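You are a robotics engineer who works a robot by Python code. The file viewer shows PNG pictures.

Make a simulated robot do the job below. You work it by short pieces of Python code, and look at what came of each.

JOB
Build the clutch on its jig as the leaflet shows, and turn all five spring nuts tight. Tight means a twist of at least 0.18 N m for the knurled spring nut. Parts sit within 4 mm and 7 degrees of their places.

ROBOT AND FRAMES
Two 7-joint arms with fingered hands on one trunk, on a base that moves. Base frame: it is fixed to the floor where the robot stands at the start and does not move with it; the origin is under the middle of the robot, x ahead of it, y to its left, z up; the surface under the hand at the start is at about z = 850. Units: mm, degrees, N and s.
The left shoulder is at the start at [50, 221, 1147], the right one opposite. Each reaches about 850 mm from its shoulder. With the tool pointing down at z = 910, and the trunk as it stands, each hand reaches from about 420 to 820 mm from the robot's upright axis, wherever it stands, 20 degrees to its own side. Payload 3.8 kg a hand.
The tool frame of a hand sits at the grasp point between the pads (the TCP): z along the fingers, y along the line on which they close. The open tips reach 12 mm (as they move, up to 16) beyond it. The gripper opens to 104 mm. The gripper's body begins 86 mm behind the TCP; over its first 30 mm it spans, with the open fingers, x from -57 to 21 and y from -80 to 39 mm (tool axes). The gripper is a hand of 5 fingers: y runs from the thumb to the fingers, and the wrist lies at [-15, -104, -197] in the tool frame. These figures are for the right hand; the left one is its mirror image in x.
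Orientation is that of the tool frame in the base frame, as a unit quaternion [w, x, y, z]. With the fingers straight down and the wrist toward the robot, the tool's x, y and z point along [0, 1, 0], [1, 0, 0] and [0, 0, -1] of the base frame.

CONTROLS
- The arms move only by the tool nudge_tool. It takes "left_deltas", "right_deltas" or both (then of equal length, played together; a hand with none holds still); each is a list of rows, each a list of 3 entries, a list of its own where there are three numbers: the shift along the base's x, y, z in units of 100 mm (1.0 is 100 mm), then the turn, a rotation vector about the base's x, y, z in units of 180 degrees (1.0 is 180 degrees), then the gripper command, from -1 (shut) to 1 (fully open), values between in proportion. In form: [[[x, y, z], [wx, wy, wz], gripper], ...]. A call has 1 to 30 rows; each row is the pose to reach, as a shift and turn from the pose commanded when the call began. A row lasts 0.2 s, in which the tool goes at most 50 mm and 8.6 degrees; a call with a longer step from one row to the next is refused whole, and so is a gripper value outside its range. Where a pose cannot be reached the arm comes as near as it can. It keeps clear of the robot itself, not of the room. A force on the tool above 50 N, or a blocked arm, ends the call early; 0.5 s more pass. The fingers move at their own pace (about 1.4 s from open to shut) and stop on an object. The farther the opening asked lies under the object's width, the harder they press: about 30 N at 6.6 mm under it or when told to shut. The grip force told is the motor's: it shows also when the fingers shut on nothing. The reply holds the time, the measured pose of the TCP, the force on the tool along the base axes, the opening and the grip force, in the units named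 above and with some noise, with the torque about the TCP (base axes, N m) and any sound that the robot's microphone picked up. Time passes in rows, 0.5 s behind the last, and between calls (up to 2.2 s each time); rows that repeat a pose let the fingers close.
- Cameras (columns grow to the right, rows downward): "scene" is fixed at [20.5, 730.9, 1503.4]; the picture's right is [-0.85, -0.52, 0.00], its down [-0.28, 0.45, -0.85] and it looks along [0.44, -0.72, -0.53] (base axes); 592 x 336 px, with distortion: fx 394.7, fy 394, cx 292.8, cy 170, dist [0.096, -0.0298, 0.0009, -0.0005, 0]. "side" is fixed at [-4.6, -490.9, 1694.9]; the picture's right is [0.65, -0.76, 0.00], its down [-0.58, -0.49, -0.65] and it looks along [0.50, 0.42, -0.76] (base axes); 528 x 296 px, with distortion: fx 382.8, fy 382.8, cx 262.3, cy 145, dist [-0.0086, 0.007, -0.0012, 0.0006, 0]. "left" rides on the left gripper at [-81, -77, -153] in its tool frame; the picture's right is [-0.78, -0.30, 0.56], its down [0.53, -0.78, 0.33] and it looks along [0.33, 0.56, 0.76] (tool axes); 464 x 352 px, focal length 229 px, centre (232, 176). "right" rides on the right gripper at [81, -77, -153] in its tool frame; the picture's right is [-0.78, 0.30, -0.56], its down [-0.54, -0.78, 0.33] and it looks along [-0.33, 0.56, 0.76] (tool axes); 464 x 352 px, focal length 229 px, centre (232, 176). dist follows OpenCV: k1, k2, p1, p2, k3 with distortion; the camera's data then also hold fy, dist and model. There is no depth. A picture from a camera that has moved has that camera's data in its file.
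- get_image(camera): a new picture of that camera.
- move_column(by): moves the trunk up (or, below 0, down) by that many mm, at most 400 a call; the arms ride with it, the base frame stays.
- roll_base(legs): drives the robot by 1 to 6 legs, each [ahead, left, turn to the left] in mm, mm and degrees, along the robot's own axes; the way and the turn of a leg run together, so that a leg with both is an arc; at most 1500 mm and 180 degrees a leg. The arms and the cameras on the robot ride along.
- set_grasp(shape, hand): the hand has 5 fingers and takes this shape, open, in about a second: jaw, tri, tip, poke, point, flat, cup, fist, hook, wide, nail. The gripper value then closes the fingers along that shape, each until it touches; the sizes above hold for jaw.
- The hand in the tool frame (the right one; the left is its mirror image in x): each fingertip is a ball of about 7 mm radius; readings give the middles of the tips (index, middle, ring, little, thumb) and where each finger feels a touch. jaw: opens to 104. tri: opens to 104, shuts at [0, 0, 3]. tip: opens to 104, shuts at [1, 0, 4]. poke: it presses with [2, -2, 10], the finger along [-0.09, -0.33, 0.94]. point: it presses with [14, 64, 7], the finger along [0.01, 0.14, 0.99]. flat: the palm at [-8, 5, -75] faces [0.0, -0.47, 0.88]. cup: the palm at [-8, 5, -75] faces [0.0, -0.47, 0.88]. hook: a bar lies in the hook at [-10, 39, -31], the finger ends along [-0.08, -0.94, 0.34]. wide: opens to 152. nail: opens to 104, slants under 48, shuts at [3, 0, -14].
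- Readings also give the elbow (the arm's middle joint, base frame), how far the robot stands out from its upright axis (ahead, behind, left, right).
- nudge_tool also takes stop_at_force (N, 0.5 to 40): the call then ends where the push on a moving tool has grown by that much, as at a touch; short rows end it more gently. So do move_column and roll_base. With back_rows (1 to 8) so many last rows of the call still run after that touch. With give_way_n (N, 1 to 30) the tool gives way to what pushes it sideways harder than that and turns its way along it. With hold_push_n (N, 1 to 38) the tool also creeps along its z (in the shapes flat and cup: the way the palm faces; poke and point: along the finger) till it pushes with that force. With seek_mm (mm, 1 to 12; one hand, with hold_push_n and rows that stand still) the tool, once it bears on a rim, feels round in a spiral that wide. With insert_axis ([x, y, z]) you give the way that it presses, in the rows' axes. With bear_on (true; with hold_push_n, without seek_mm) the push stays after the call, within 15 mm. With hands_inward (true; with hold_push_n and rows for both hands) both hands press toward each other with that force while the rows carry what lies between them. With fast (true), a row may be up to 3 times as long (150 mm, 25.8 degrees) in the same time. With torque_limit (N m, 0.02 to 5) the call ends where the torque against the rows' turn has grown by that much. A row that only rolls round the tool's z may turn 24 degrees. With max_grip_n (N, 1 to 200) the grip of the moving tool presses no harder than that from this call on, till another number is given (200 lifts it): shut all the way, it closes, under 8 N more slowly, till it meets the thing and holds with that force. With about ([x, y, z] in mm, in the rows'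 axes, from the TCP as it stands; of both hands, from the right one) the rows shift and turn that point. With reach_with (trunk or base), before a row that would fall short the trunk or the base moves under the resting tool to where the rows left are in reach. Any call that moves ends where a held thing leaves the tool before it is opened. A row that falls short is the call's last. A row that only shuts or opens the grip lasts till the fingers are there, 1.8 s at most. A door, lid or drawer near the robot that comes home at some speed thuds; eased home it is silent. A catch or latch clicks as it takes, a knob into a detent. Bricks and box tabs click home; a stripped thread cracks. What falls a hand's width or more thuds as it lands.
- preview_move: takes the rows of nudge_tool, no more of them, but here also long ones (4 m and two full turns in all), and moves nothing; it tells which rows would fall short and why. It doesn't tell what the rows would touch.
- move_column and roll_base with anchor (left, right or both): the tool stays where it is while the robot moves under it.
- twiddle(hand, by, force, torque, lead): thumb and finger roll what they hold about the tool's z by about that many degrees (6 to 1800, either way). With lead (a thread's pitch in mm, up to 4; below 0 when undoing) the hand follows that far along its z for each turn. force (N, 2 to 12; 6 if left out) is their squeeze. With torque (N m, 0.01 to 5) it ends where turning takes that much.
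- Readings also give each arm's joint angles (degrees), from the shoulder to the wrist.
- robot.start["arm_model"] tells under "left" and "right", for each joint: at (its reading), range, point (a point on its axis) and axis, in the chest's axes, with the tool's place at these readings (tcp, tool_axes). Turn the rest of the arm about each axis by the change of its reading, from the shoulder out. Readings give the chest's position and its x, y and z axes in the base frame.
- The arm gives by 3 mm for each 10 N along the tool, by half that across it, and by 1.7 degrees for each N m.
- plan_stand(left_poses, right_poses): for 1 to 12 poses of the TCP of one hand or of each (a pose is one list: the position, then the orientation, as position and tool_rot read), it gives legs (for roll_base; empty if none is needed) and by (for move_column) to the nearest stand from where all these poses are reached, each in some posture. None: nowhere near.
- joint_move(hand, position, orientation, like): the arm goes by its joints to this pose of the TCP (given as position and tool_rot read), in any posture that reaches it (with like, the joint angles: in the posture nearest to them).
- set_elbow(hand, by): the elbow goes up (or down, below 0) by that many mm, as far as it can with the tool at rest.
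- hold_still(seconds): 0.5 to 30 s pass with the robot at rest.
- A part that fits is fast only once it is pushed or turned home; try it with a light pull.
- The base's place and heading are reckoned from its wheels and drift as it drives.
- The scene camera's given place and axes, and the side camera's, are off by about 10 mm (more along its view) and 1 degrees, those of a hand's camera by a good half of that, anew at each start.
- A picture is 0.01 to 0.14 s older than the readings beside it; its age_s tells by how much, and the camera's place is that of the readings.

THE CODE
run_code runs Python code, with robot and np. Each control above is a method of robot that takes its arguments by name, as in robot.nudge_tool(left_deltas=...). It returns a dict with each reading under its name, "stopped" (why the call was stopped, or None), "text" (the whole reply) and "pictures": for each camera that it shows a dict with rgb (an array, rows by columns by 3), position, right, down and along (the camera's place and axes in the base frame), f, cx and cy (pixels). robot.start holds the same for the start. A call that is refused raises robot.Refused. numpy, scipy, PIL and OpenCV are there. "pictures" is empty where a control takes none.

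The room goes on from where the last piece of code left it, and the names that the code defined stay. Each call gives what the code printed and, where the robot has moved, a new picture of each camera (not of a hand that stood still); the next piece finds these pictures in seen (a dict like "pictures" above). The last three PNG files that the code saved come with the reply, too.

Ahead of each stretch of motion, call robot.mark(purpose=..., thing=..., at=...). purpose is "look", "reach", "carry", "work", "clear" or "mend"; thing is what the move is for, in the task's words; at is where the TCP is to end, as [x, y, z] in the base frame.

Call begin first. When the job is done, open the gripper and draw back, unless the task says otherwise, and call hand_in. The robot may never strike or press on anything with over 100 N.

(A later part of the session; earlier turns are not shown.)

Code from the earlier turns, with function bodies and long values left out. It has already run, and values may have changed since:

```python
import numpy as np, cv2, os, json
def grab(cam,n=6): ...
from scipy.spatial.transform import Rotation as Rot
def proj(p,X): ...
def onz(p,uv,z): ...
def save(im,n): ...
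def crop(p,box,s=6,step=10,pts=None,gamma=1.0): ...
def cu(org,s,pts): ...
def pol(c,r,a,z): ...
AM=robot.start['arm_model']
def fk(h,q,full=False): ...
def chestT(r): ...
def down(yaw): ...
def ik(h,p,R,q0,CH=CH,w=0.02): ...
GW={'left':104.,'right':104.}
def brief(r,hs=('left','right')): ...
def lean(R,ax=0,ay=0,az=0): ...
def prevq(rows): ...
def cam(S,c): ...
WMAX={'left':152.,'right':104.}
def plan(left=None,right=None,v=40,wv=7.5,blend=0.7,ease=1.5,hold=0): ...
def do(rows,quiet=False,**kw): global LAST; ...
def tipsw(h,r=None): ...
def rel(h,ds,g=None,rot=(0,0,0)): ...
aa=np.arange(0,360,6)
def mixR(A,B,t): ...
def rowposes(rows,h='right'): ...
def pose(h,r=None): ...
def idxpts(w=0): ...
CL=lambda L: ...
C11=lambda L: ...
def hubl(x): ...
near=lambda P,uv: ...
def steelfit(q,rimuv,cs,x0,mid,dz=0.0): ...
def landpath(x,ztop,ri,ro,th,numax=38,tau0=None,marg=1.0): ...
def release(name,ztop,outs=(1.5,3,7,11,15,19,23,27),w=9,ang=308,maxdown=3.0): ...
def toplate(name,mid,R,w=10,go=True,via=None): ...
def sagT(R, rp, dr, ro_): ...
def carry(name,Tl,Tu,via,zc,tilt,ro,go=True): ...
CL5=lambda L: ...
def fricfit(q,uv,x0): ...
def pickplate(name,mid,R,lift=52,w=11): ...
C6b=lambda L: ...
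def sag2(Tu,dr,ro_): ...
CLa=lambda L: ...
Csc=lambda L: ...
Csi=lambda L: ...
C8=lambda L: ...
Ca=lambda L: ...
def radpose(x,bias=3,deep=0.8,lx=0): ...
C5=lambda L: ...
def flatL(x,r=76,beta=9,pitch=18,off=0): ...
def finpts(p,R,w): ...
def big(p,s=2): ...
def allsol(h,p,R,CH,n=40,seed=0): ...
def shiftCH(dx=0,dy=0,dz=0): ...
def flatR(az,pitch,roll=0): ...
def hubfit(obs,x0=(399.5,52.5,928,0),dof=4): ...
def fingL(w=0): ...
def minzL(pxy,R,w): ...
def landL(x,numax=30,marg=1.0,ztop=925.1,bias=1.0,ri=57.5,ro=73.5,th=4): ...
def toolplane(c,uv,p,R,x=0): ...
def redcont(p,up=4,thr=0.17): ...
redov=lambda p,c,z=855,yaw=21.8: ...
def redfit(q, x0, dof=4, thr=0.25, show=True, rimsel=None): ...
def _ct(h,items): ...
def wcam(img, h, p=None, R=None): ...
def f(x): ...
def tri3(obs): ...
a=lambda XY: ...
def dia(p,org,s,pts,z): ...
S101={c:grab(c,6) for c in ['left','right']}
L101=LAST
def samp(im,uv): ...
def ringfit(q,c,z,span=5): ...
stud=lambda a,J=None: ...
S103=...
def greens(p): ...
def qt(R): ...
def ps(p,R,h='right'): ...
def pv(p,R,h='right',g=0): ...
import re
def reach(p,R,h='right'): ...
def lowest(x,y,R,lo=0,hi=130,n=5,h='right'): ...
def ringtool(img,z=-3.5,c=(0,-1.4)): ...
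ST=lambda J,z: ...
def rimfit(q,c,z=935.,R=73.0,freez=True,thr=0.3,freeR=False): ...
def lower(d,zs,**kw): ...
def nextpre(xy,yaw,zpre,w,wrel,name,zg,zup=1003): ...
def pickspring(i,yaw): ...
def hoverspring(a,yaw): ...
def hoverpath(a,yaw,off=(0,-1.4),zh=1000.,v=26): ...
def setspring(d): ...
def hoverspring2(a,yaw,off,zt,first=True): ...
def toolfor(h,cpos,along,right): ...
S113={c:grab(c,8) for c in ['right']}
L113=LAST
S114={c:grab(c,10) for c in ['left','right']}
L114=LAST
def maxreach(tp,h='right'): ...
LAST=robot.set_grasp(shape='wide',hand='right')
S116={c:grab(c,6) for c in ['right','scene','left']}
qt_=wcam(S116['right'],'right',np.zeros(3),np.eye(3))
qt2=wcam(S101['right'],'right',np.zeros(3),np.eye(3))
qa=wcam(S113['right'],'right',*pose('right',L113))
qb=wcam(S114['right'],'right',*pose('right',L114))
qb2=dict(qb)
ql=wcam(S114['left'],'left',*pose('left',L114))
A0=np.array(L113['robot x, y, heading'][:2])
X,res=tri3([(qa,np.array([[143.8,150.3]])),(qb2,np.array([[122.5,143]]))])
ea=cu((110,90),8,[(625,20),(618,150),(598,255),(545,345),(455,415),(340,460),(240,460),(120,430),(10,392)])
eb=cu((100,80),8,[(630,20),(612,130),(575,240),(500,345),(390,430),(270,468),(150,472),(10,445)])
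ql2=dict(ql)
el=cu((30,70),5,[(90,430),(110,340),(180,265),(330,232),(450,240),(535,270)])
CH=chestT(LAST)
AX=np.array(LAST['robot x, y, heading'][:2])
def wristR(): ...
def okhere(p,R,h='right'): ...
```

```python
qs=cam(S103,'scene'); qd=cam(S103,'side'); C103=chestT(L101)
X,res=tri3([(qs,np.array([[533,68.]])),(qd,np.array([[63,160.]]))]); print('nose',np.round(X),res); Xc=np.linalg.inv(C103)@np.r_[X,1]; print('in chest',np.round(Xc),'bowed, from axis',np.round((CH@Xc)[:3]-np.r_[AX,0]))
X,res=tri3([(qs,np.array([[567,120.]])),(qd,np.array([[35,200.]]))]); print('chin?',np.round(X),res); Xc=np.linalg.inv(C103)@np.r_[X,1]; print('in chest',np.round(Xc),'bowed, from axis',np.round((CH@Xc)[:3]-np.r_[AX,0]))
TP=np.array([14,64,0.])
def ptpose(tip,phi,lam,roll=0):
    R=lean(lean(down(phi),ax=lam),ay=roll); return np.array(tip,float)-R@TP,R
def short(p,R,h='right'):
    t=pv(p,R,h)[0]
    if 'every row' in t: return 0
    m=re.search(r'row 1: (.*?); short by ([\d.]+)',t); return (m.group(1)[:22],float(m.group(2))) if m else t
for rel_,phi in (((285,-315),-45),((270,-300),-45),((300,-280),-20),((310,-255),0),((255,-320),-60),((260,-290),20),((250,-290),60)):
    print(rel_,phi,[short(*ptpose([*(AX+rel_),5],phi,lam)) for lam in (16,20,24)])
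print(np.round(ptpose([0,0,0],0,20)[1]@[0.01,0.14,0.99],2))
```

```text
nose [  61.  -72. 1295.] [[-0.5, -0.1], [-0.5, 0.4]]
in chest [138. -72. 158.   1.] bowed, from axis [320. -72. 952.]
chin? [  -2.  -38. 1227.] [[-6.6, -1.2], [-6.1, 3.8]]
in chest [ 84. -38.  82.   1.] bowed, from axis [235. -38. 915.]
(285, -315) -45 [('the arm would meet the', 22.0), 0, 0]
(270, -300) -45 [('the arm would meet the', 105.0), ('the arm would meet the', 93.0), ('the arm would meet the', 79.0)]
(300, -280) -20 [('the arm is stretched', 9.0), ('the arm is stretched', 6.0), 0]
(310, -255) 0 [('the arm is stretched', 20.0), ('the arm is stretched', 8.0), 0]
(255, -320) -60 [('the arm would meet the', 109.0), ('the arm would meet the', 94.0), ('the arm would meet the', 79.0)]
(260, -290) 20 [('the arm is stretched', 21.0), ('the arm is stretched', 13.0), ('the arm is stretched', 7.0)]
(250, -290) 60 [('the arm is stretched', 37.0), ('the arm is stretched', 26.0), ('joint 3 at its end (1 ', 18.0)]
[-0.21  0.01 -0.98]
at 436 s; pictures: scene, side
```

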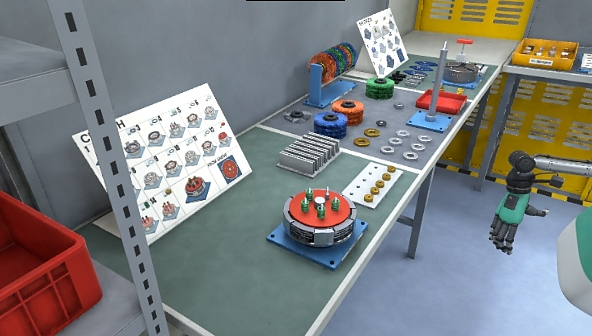

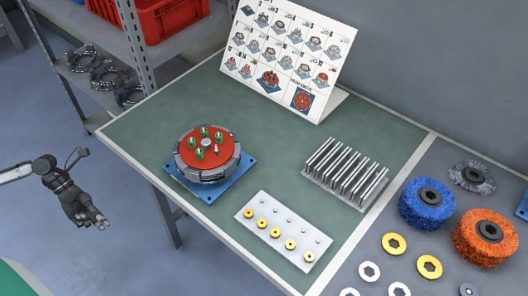

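```python
robot.mark(purpose='mend',thing='fallen spring',at=[160,-340,110])
LAST=robot.set_grasp(shape='point',hand='right'); WMAX['right']=104.; GW['right']=104
PHI,LAM=-32,20
print([short(*ptpose([*(AX+[300,-300]),z],PHI,LAM)) for z in (12,8,4,0)])
pt,Rt=ptpose([*(AX+[300,-300]),105],PHI,LAM); pr,Rr=pose('right'); pl,Rl=pose('left')
rows=plan(right=[([*(AX+[365,-370]),420],mixR(Rr,Rt,0.6),104),(pt+[8,-8,90],Rt,104),(pt,Rt,104,25)],left=[(pl+[-15,30,295],Rl,27)],v=40,wv=7.5,blend=1.0,ease=2); prevq(rows)
qq_=np.array(LAST['right_joint angles'])
for i,(p,R) in enumerate(rowposes(rows)):
    qq_,e,pts=ik('right',p,R,qq_,CH)
    if i%4==0 or i==len(rows['right_deltas'])-1: print(i,np.round(p-np.r_[AX,0]),np.round(qq_),round(e,1),np.round(pts[3]-np.r_[AX,0]))
r=do(rows,max_grip_n=200); print(r['right_fingertips'],r['left_elbow'],r['right_elbow'],r['stands out'],r['chest position'])
```

```text
[0, 0, ('the arm is stretched', 6.0), ('the arm is stretched', 9.0)]
[20, 20] ['every row is in reach']
0 [ 361. -401.  723.] [ 81. 107. -45. 122. 118. -96. -34.] 0.0 [ 113. -506.  927.]
4 [ 363. -386.  576.] [ 72. 109. -63. 128. 100. -62. -12.] 0.0 [ 115. -505.  931.]
8 [ 357. -366.  422.] [ 61.  96. -77. 123.  62. -39.  35.] 0.1 [ 156. -514.  873.]
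12 [ 292. -318.  291.] [ 48.  77. -88. 114.   7. -41. 102.] 0.0 [ 179. -500.  780.]
16 [ 246. -284.  175.] [ 37.  55. -88.  91. -11. -44. 128.] 0.0 [ 173. -445.  679.]
19 [ 242. -280.  127.] [ 36.  46. -88.  76. -14. -39. 131.] 0.1 [ 172. -412.  646.]
t 443.0 stopped: None
  left [ 100.4  245.5 1031.1] z [-0.   -0.99 -0.17] y [ 0.    0.17 -0.99] F [-1.0, 0.3, -0.7] M [0.0, -0.03, -0.02] w 26.5 gf 0.1 q [ 124   63  -38   87  132 -116  144]
  right [-162.2 -280.8  127.3] z [-0.29  0.18 -0.94] y [ 0.8  -0.5  -0.34] F [-0.1, -0.4, -0.2] M [0.03, -0.01, -0.02] w 0.4 gf 0.0 q [ 34  46 -86  76 -14 -38 130]
  > left joints allow a turn about the tool's z of: [100.0, -10.0]
  > right joints allow a turn about the tool's z of: [120.0, -30.0]
[[13.9, 61.8, 0.8], [-10.3, -7.2, -56.8], [-24.7, -9.3, -62.3], [-36.7, -9.5, -66.9], [16.5, 31.3, -26.9]] [-99.0, 472.9, 902.7] [-237.9, -411.9, 647.8] [537.0, 360.0, 543.0, 478.0] [-283.0, 0.9, 889.8]
at 443 s; pictures: scene, right, left, side
```

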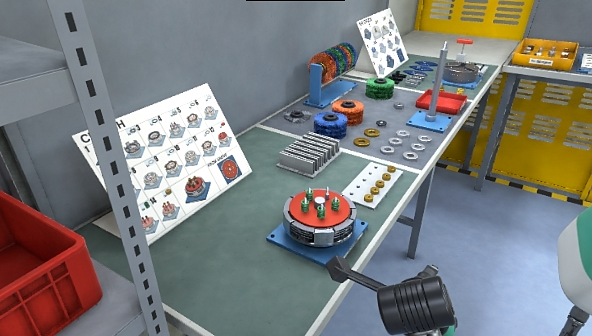

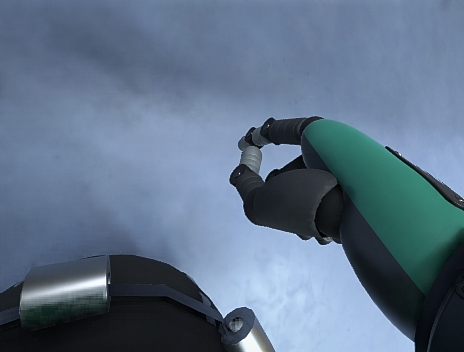

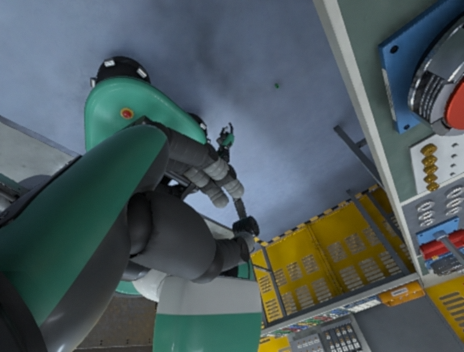

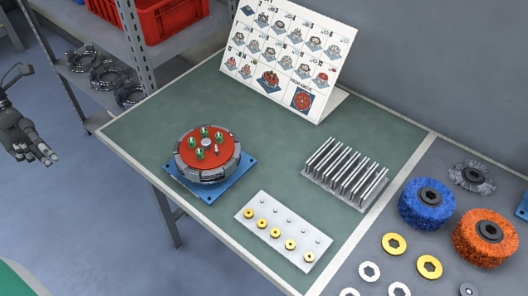

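```python
S117={c:grab(c,6) for c in ['left']}; ql=wcam(S117['left'],'left'); print(greens(ql))
FS=np.array([203.,-367.])
def arcleg(target,head,now=None):
    x,y,h=now or LAST['robot x, y, heading']; th=np.radians(head-h); d=Rot.from_euler('z',-h,degrees=True).as_matrix()[:2,:2]@(np.array(target)-[x,y])
    V=np.eye(2) if abs(th)<1e-6 else np.array([[np.sin(th),-(1-np.cos(th))],[1-np.cos(th),np.sin(th)]])/th
    return [*map(float,np.linalg.solve(V,d)),float(head-h)]
rz=lambda a: Rot.from_euler('z',a,degrees=True).as_matrix()
tgt=FS-rz(11.5)[:2,:2]@[300,-300]; leg=arcleg(tgt,11.5); print(tgt,leg)
robot.mark(purpose='mend',thing='fallen spring',at=[140,-360,127])
LAST=robot.roll_base(legs=[leg]); brief(LAST); print(LAST['robot x, y, heading'],LAST['left_elbow'],LAST['right_fingertips'],tipsw('right')[0])
S118={c:grab(c,8) for c in ['right']}; L118=LAST; q=wcam(S118['right'],'right'); print(greens(q))
save(crop(q,(170,100,290,200),9,10,pts=proj(q,np.vstack([pol(FS,9.5,aa[::3],22.4),pol(FS,9.5,aa[::3],0),tipsw('right')[[0,4]]]))),'a.png')
```

```text
[]
[-150.79 -132.83] [239.79135945095396, -156.37824502232968, 12.0]
t 445.6 stopped: None
  left [ 286.4  212.8 1032.3] z [ 0.2  -0.97 -0.17] y [-0.03  0.16 -0.99] F [-1.1, 0.2, -0.7] M [0.02, 0.01, 0.04] w 26.5 gf 0.0 q [ 124   63  -38   87  132 -116  144]
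  right [ 142.1 -356.1  127.6] z [-0.32  0.12 -0.94] y [ 0.88 -0.32 -0.34] F [-0.7, 0.4, 0.2] M [0.0, 0.0, 0.01] w 0.4 gf 0.1 q [ 34  46 -86  76 -14 -38 130]
[-151.7, -130.4, 11.8] [45.8, 392.1, 899.4] [[13.9, 61.8, 0.8], [-10.3, -7.2, -56.8], [-24.7, -9.3, -62.3], [-36.7, -9.5, -66.9], [16.5, 31.3, -26.9]] [ 201.18 -362.92  105.77]
[([211, 158], 113)]
at 446 s; pictures: scene, right, left, side, a.png
```

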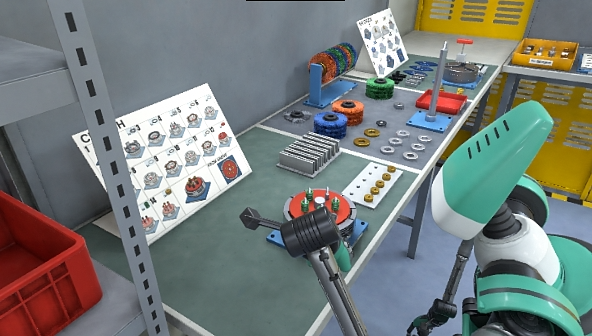

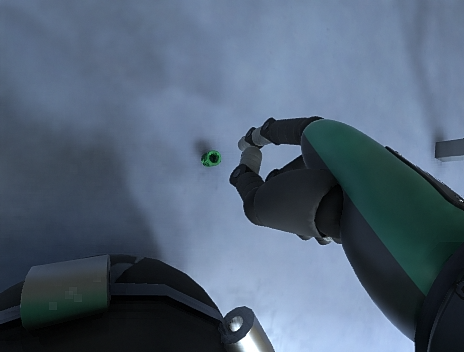

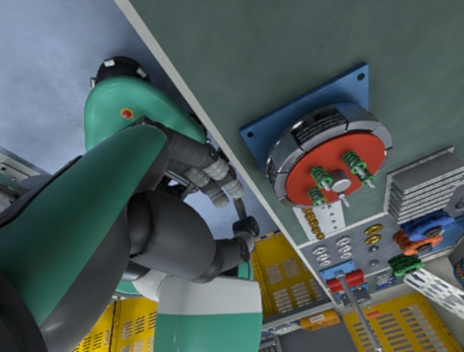

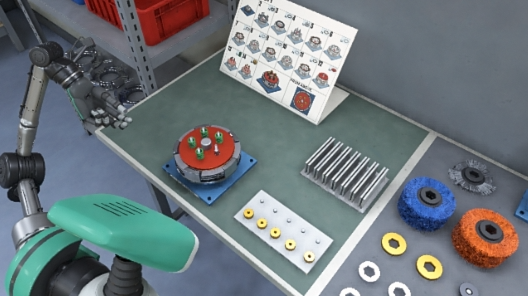

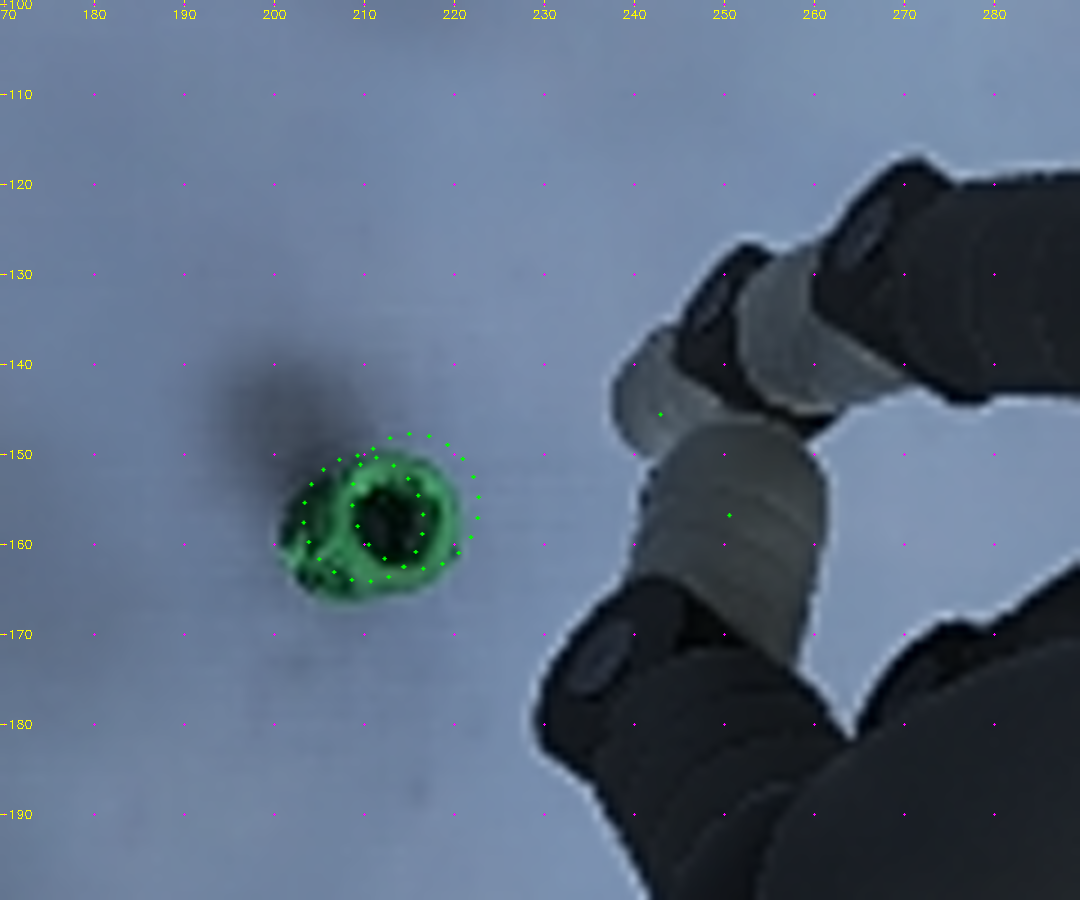

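```python
c,s=ringfit(q,FS,22.4,7); print(c,s); pr,Rr=pose('right'); print(proj(q,(pr+Rr@TP)[None]))
Rt=ptpose([0,0,0],PHI+11.8,LAM)[1]; tip=np.array([*c,42.]); fdir=Rt@[0.01,0.14,0.99]; print(np.round(fdir,2))
print([short(np.array([*c,z])-Rt@TP,Rt) for z in (16,12,8)])
robot.mark(purpose='mend',thing='fallen spring',at=(np.array([*c,15])-Rt@TP).tolist())
r=do(plan(right=[(tip-Rt@TP,Rt,104,12)],ease=2.5,hold=1)); print(r['right_fingertips'],r['right_elbow'])
S119={c_:grab(c_,8) for c_ in ['right']}; L119=LAST; q2=wcam(S119['right'],'right'); pr,Rr=pose('right')
c2,s=ringfit(q2,c,22.4,5); print('spring',c2,s,'tip',np.round(pr+Rr@TP,1))
save(crop(q2,(205,115,275,175),15,10,pts=proj(q2,np.vstack([pol(c2,9.5,aa[::3],22.4),pol(c2,6.3,aa[::3],22.4),pol(c2,9.5,aa[::3],0),pr+Rr@TP]))),'a.png')
```

```text
[ 199.   -364.82] 25.2
[[243.94 143.39]]
[-0.19  0.08 -0.98]
[0, 0, 0]
t 447.6 stopped: None
  right [ 137.4 -357.2   62.8] z [-0.32  0.12 -0.94] y [ 0.88 -0.32 -0.34] F [-0.3, -0.1, -0.3] M [0.02, 0.0, 0.01] w 0.4 gf 0.1 q [ 33  31 -82  49 -22 -27 135]
  > right joints allow a turn about the tool's z of: [70.0, -10.0]
[[13.9, 61.8, 0.8], [-10.3, -7.2, -56.8], [-24.7, -9.3, -62.3], [-36.7, -9.5, -66.9], [16.5, 31.3, -26.9]] [77.3, -436.9, 602.2]
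spring [ 198.71 -364.91] 15.3 tip [ 198.7 -364.7   41. ]
at 448 s; pictures: scene, right, side, a.png
```

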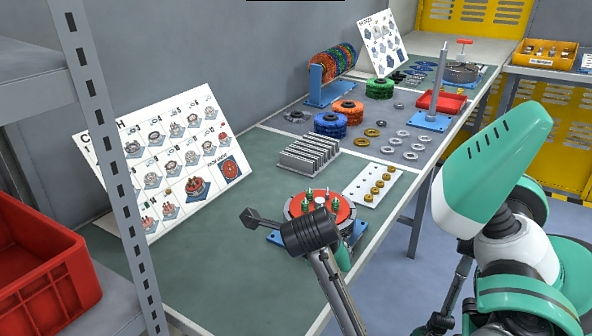

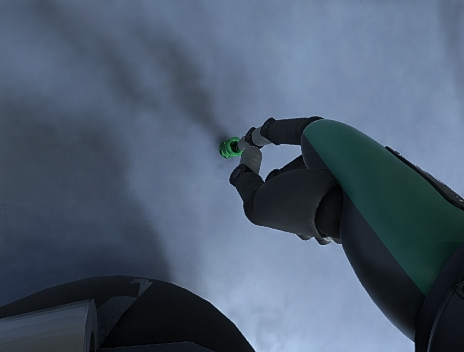

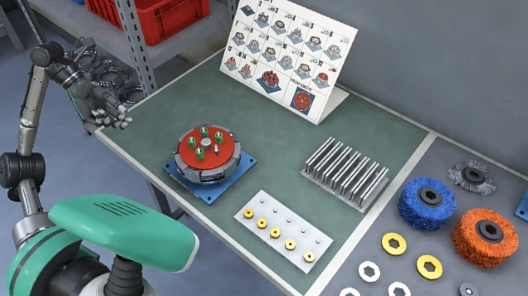

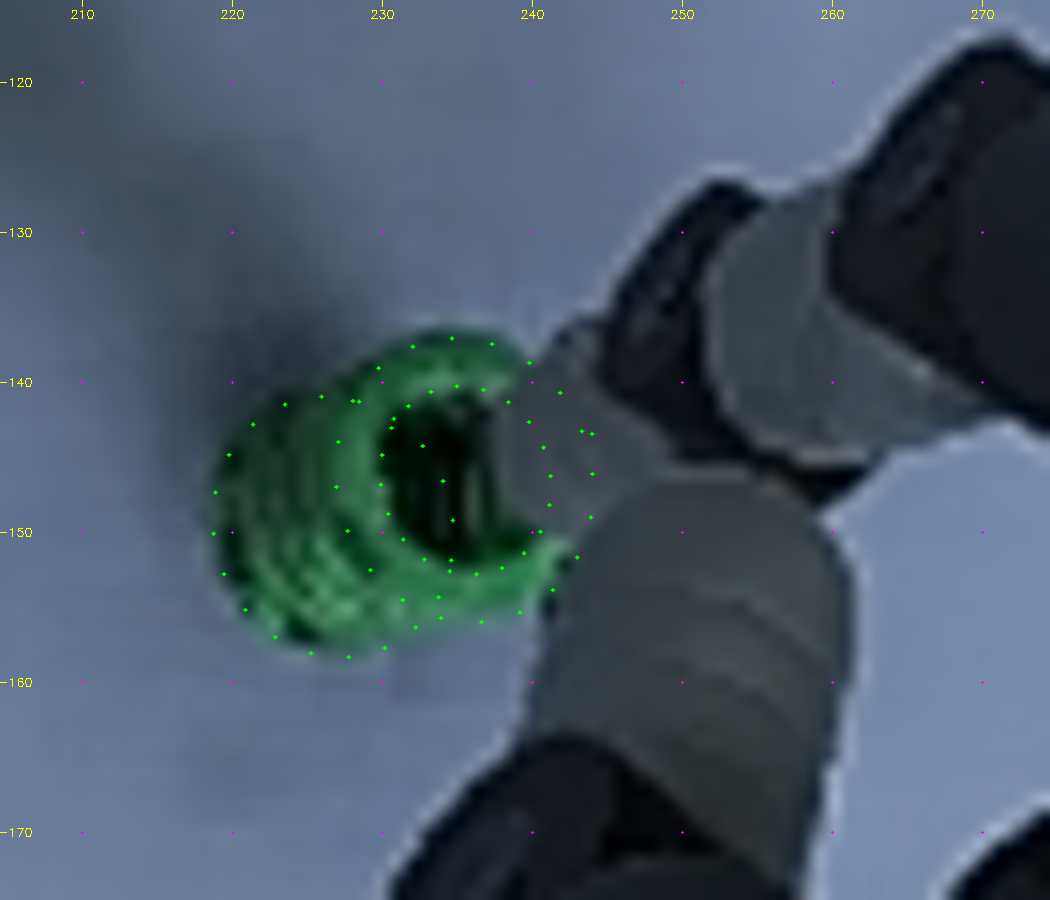

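```python
sp=onz(q2,np.array([[235.3,146.2]]),22.4)[0]; d=sp[:2]-(pr+Rr@TP)[:2]; print(d)
r=do(rel('right',[(d[0],d[1],z) for z in (-3,-7,-10.5,-13,-14.5,-15.7,-16.8)],g=104),stop_at_force=2.5); print(r['right_fingertips'])
S120={c_:grab(c_,8) for c_ in ['right']}; q3=wcam(S120['right'],'right'); pr,Rr=pose('right'); print('tip',np.round(pr+Rr@TP,1))
save(crop(q3,(210,115,280,175),15,10,pts=proj(q3,np.vstack([pol(sp[:2],9.5,aa[::3],22.4),pol(sp[:2],9.5,aa[::3],0),pr+Rr@TP])),gamma=0.7),'a.png')
```

```text
[0.2  0.15]
t 449.4 stopped: None
  right [ 138.2 -357.4   47.2] z [-0.32  0.12 -0.94] y [ 0.88 -0.32 -0.34] F [0.1, 0.2, 1.6] M [0.01, -0.04, 0.0] w 96.0 gf 0.1 q [ 33  25 -81  38 -28 -22 139]
  > right_touch: [[14.2, 64.0, 3.1], -, -, -, -]
  > right joints allow a turn about the tool's z of: [50.0, -10.0]
[[13.9, 61.8, 0.8], [-10.3, -7.2, -56.8], [-24.7, -9.3, -62.3], [-36.7, -9.5, -66.9], [16.5, 31.3, -26.9]]
tip [ 199.6 -364.8   25.5]
at 449 s; pictures: scene, right, side, a.png
```

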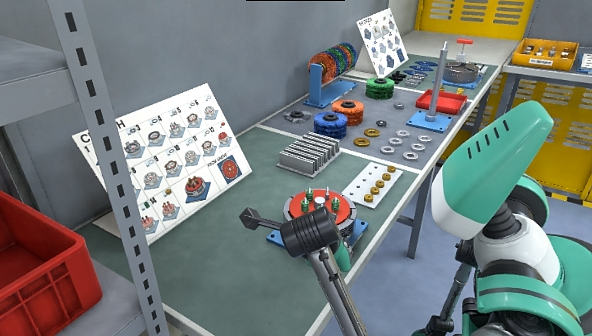

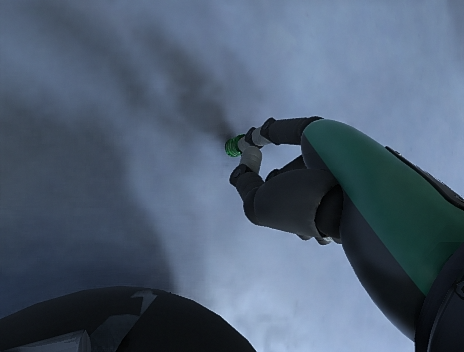

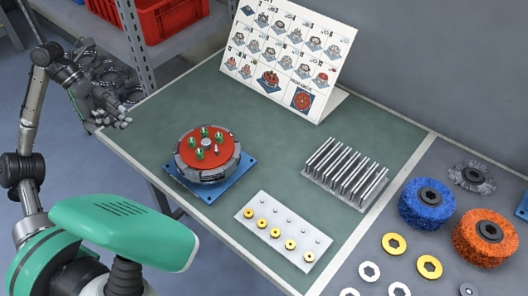

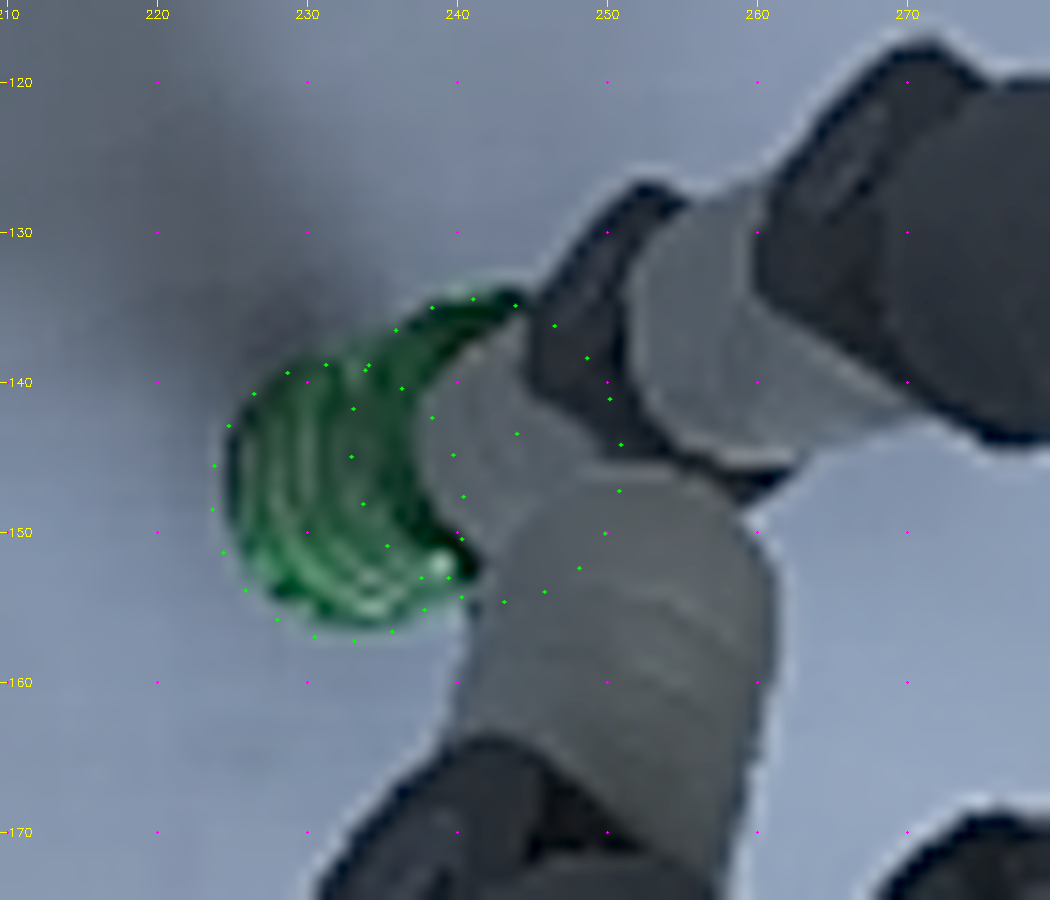

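```python
r=do(rel('right',[(0,0,z) for z in (-1,-2.2,-3.4,-4.6,-5.8,-7,-8)],g=104),stop_at_force=11); print(r['right_fingertips'])
S121={c_:grab(c_,8) for c_ in ['right']}; q3=wcam(S121['right'],'right'); pr,Rr=pose('right'); print('tip',np.round(pr+Rr@TP,1))
save(crop(q3,(210,115,280,175),15,10,pts=proj(q3,np.vstack([pol(sp[:2],9.5,aa[::3],22.4),pol(sp[:2],9.5,aa[::3],0),pr+Rr@TP])),gamma=0.7),'a.png')
```

```text
t 451.0 stopped: stopped in row 5 (right hand): the force on the tool changed by as much as was asked; the commanded pose now lies on the row's line, as far along as the tool got
  right [ 139.  -357.2   45.7] z [-0.31  0.12 -0.94] y [ 0.89 -0.32 -0.33] F [-1.6, -0.4, 5.7] M [-0.06, -0.29, 0.01] w 0.1 gf 0.2 q [ 32  24 -80  36 -30 -22 141]
  > right_touch: [[14.9, 64.6, 1.1], -, -, -, -]
  > right joints allow a turn about the tool's z of: [50.0, -10.0]
  > stopped in row 5 (right hand): the force on the tool changed by as much as was asked; the commanded pose now lies on the row's line, as far along as the tool got
[[13.9, 61.8, 0.8], [-10.3, -7.2, -56.8], [-24.7, -9.3, -62.3], [-36.7, -9.5, -66.9], [16.5, 31.3, -26.9]]
tip [ 200.6 -364.7   24.6]
at 451 s; pictures: scene, right, side, a.png
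```

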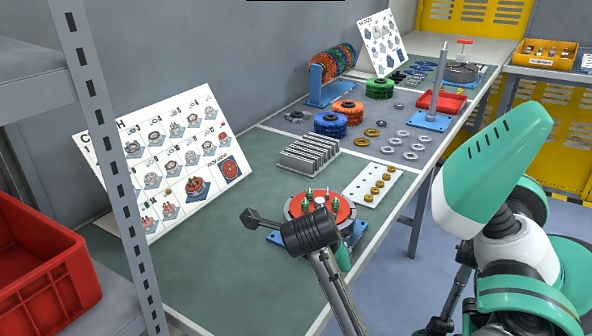

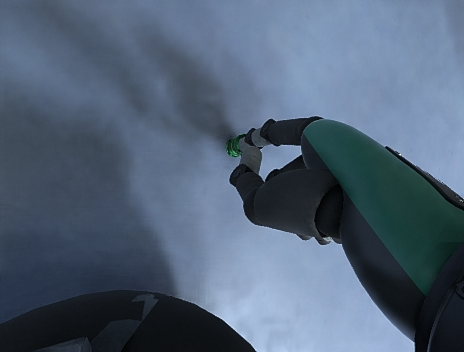

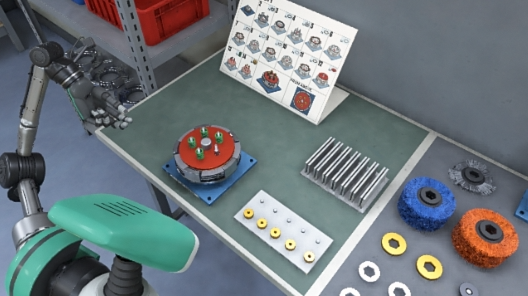

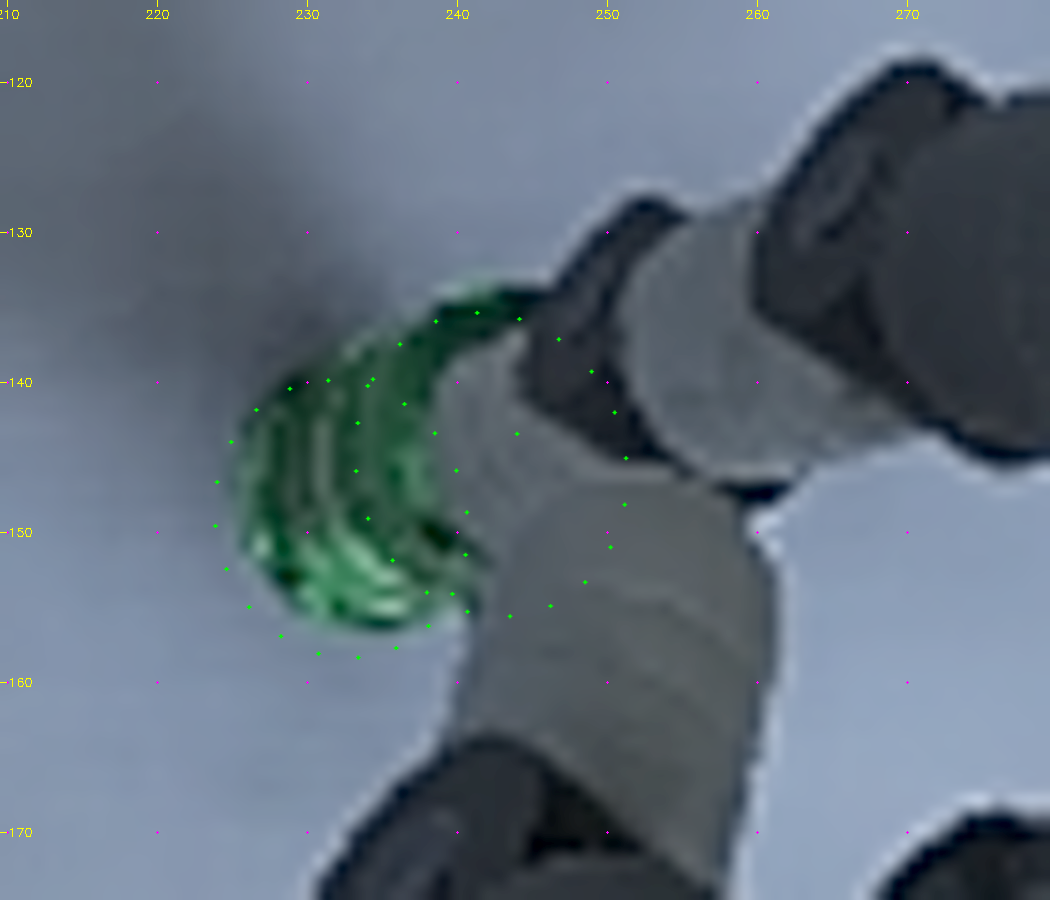

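```python
r=do(rel('right',[(-0.2*z,0.03*z,-z) for z in (1.2,2.6,4,5.4,6.8,8.2,9.6,11,12,12)],g=104),stop_at_force=22); print(r['right_fingertips'])
S122={c_:grab(c_,8) for c_ in ['right']}; q3=wcam(S122['right'],'right'); pr,Rr=pose('right'); print('tip',np.round(pr+Rr@TP,1))
save(crop(q3,(210,115,280,175),15,10,pts=proj(q3,np.vstack([pol(sp[:2],9.5,aa[::3],22.4),pol(sp[:2],9.5,aa[::3],0),pr+Rr@TP])),gamma=0.7),'a.png')
```

```text
t 453.4 stopped: None
  right [ 137.6 -355.4   34.2] z [-0.3   0.12 -0.95] y [ 0.89 -0.32 -0.32] F [-2.0, 1.4, 11.7] M [-0.12, -0.73, 0.08] w 0.1 gf 0.0 q [ 33  18 -79  24 -42 -18 152]
  > right_touch: [[13.4, 64.4, -2.6], -, -, -, -]
  > right joints allow a turn about the tool's z of: [30.0, 0.0]
[[14.6, 63.8, -0.6], [-10.3, -7.2, -56.8], [-24.7, -9.3, -62.3], [-36.7, -9.5, -66.9], [16.5, 31.3, -26.9]]
tip [ 199.4 -362.9   13.7]
at 453 s; pictures: scene, right, side, a.png
```

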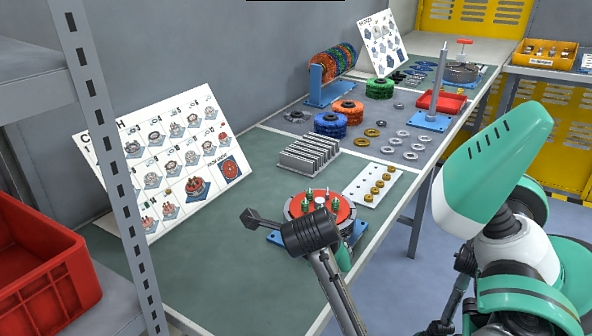

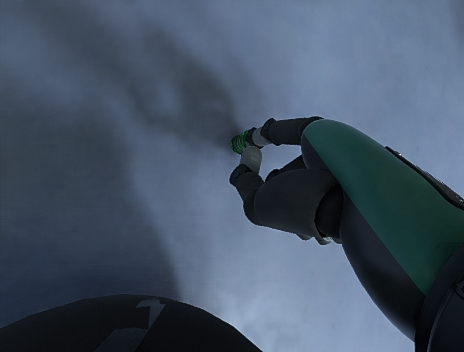

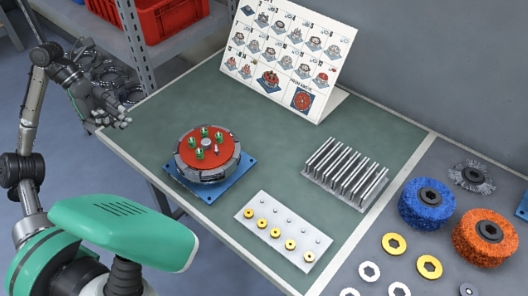

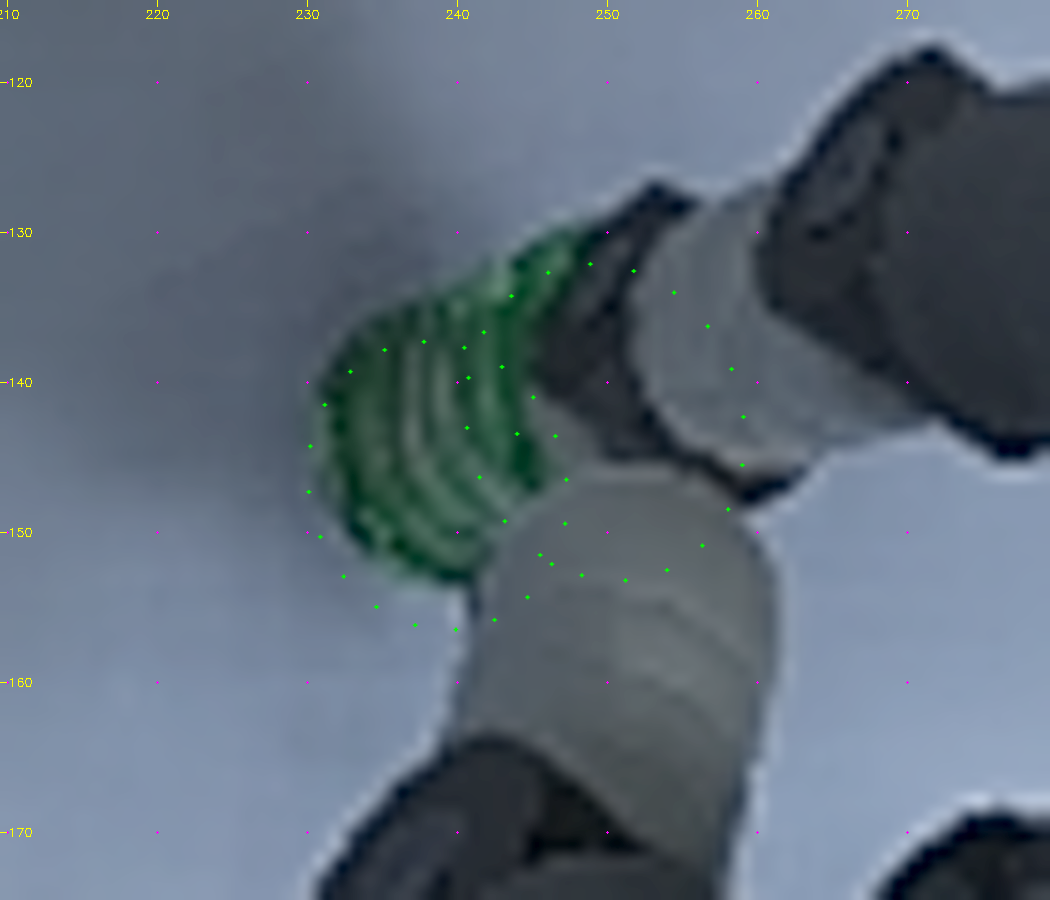

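```python
r=do(rel('right',[(0.15*z,0,z) for z in (2,5,8,12,15)],g=104)); print(r['right_fingertips'])
i1=grab('right',2)
LAST=robot.hold_still(seconds=1.5); brief(LAST,['right'])
i2=grab('right',4); pr,Rr=pose('right'); print('tip',np.round(pr+Rr@TP,1))
save(np.hstack([crop(i,(220,118,270,165),11,10,gamma=0.7) for i in (S122['right'],i1,i2)]),'a.png')
```

```text
t 454.7 stopped: None
  right [ 137.2 -357.3   47.2] z [-0.32  0.12 -0.94] y [ 0.88 -0.32 -0.34] F [-0.5, 1.3, 0.2] M [0.02, 0.03, 0.05] w 96.1 gf 0.1 q [ 32  25 -80  38 -27 -22 138]
  > right_touch: [[14.0, 63.2, -0.8], -, -, -, -]
  > right joints allow a turn about the tool's z of: [50.0, -10.0]
[[14.4, 61.8, -1.3], [-10.3, -7.2, -56.8], [-24.7, -9.3, -62.3], [-36.7, -9.5, -66.9], [16.5, 31.3, -26.9]]
t 456.4 stopped: None
  right [ 137.1 -356.8   47.1] z [-0.32  0.12 -0.94] y [ 0.88 -0.32 -0.34] F [-0.1, 0.7, -0.4] M [0.04, 0.01, 0.03] w 0.0 gf 0.0 q [ 32  25 -80  38 -27 -22 138]
  > left_mean force: [0.09, -0.25, 0.03]
  > right_mean force: [0.12, 0.08, -0.02]
  > right_touch: [[14.3, 63.8, -2.8], -, -, -, -]
tip [ 198.4 -364.3   25.1]
at 456 s; pictures: scene, right, side, a.png
```

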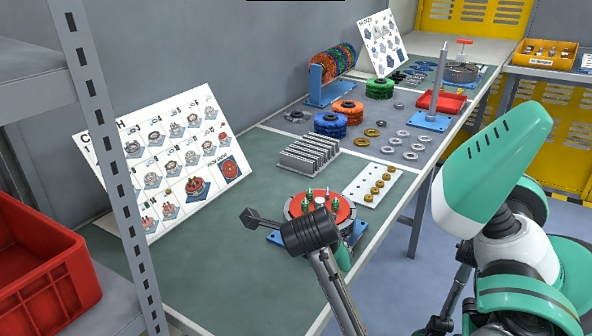

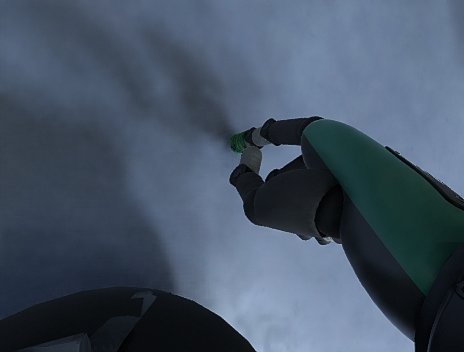

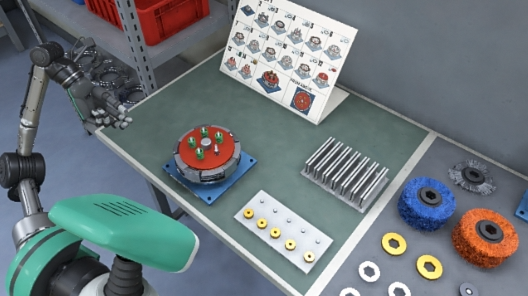

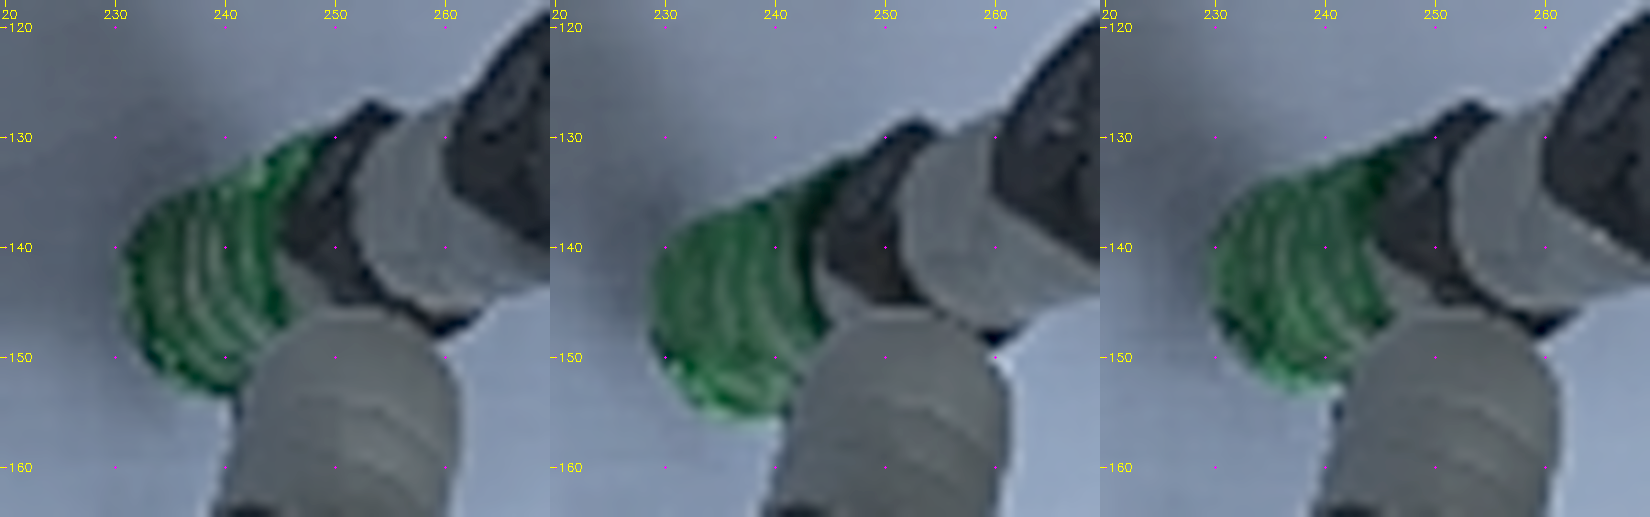

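```python
LAST=robot.hold_still(seconds=4); brief(LAST,['right']); print(LAST['right_fingertips'])
i3=grab('right',6)
def gstat(i,box=(215,120,262,165)):
    f=cv2.resize(i['rgb'][box[1]:box[3],box[0]:box[2]],None,fx=6,fy=6,interpolation=cv2.INTER_CUBIC).astype(float); m=(f[...,1]-f[...,2]>0)&(f[...,1]-f[...,0]>10)
    v,u=np.nonzero(m); return np.round([box[0]+np.percentile(u,1)/6,box[0]+u.mean()/6,box[1]+v.mean()/6,m.sum()/36],2)
for i in (S122['right'],i1,i2,i3): print(gstat(i))
save(np.hstack([crop(i,(220,118,270,165),11,10,gamma=0.7) for i in (i2,i3)]),'a.png')
```

```text
t 460.4 stopped: None
  right [ 137.1 -356.9   47. ] z [-0.32  0.12 -0.94] y [ 0.88 -0.32 -0.34] F [0.5, -0.2, -0.7] M [-0.01, 0.0, -0.01] w 95.9 gf 0.1 q [ 32  25 -80  38 -27 -22 138]
  > left_mean force: [-0.04, 0.06, -0.03]
  > right_mean force: [0.01, -0.01, -0.2]
  > right_touch: [[15.0, 63.9, -2.6], -, -, -, -]
[[14.6, 62.5, -0.5], [-10.3, -7.2, -56.8], [-24.7, -9.3, -62.3], [-36.7, -9.5, -66.9], [16.5, 31.3, -26.9]]
[231.5  239.76 142.62 258.89]
[229.5  237.14 145.88 253.5 ]
[230.33 238.67 142.81 267.78]
[229.5  237.83 144.47 279.44]
at 460 s; pictures: scene, right, side, a.png
```

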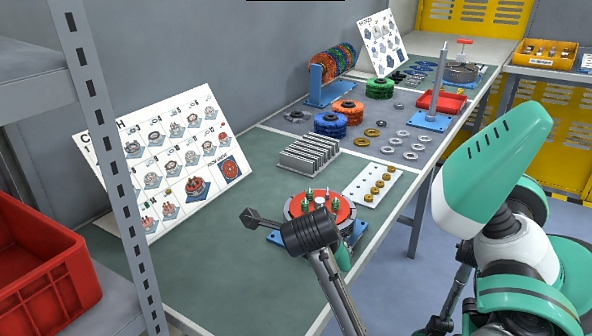

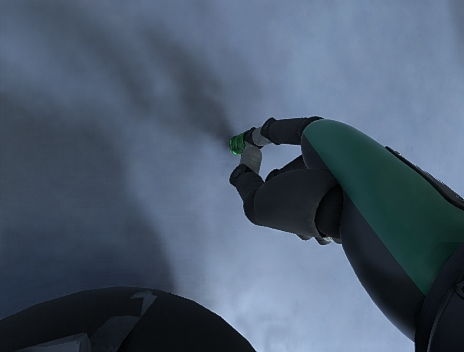

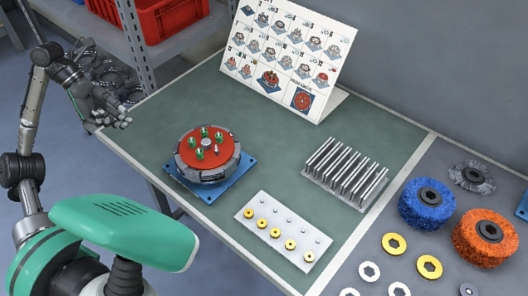

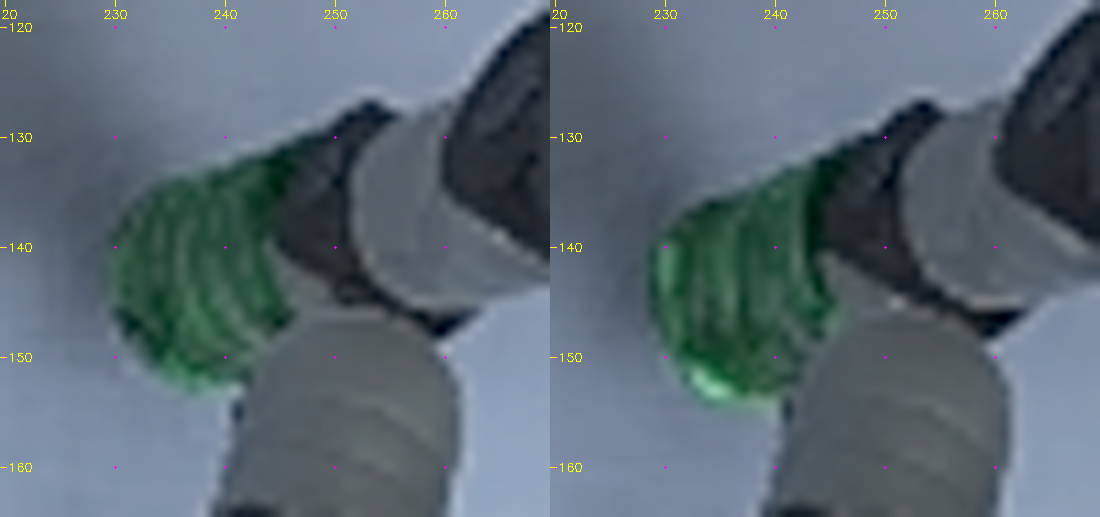

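```python
import inspect, time
print(LAST['text'])
print(gstat(grab('right')))
```

```text
clock: 460.4
left_position: [288.1, 212.5, 1032.0]
left_tool_rot: [0.065, -0.077, 0.76, -0.642]
left_force: [-0.5, 0.0, 0.4]
left_mean force: [-0.04, 0.06, -0.03]
left_moment: [0.02, -0.02, 0.01]
left_width: 26.5
left_grasp_force: 0.2
left_shape: tri
left_fingertips: [[-8.9, 21.0, 4.0], [7.9, 21.3, 4.1], [25.2, -7.5, -56.1], [36.2, -7.8, -63.0], [-0.1, -21.5, 2.5]]
left_joint angles: [123.9, 63.0, -37.8, 87.1, 132.4, -115.8, 144.2]
left_elbow: [48.2, 393.3, 900.8]
right_position: [137.1, -356.9, 47.0]
right_tool_rot: [-0.143, 0.807, 0.564, -0.1]
right_force: [0.5, -0.2, -0.7]
right_mean force: [0.01, -0.01, -0.2]
right_moment: [-0.01, 0.0, -0.01]
right_width: 95.9
right_grasp_force: 0.1
right_shape: point
right_fingertips: [[14.6, 62.5, -0.5], [-10.3, -7.2, -56.8], [-24.7, -9.3, -62.3], [-36.7, -9.5, -66.9], [16.5, 31.3, -26.9]]
right_touch: [[15.0, 63.9, -2.6], -, -, -, -]
right_joint angles: [32.2, 25.1, -79.5, 37.9, -27.3, -22.0, 137.9]
right_elbow: [73.3, -409.9, 592.6]
trunk travel left (down, up): [0.0, 456.0]
robot x, y, heading: [-151.8, -130.4, 11.8]
stands out: [537.0, 340.0, 543.0, 381.0]
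chest position: [-36.6, -105.5, 889.1]
chest axes: [[0.8407, 0.1729, -0.5132], [-0.2014, 0.9795, 0.0], [0.5027, 0.1034, 0.8583]]
[229.5  237.89 144.37 282.5 ]
at 460 s; pictures: none, as the robot has not moved
```

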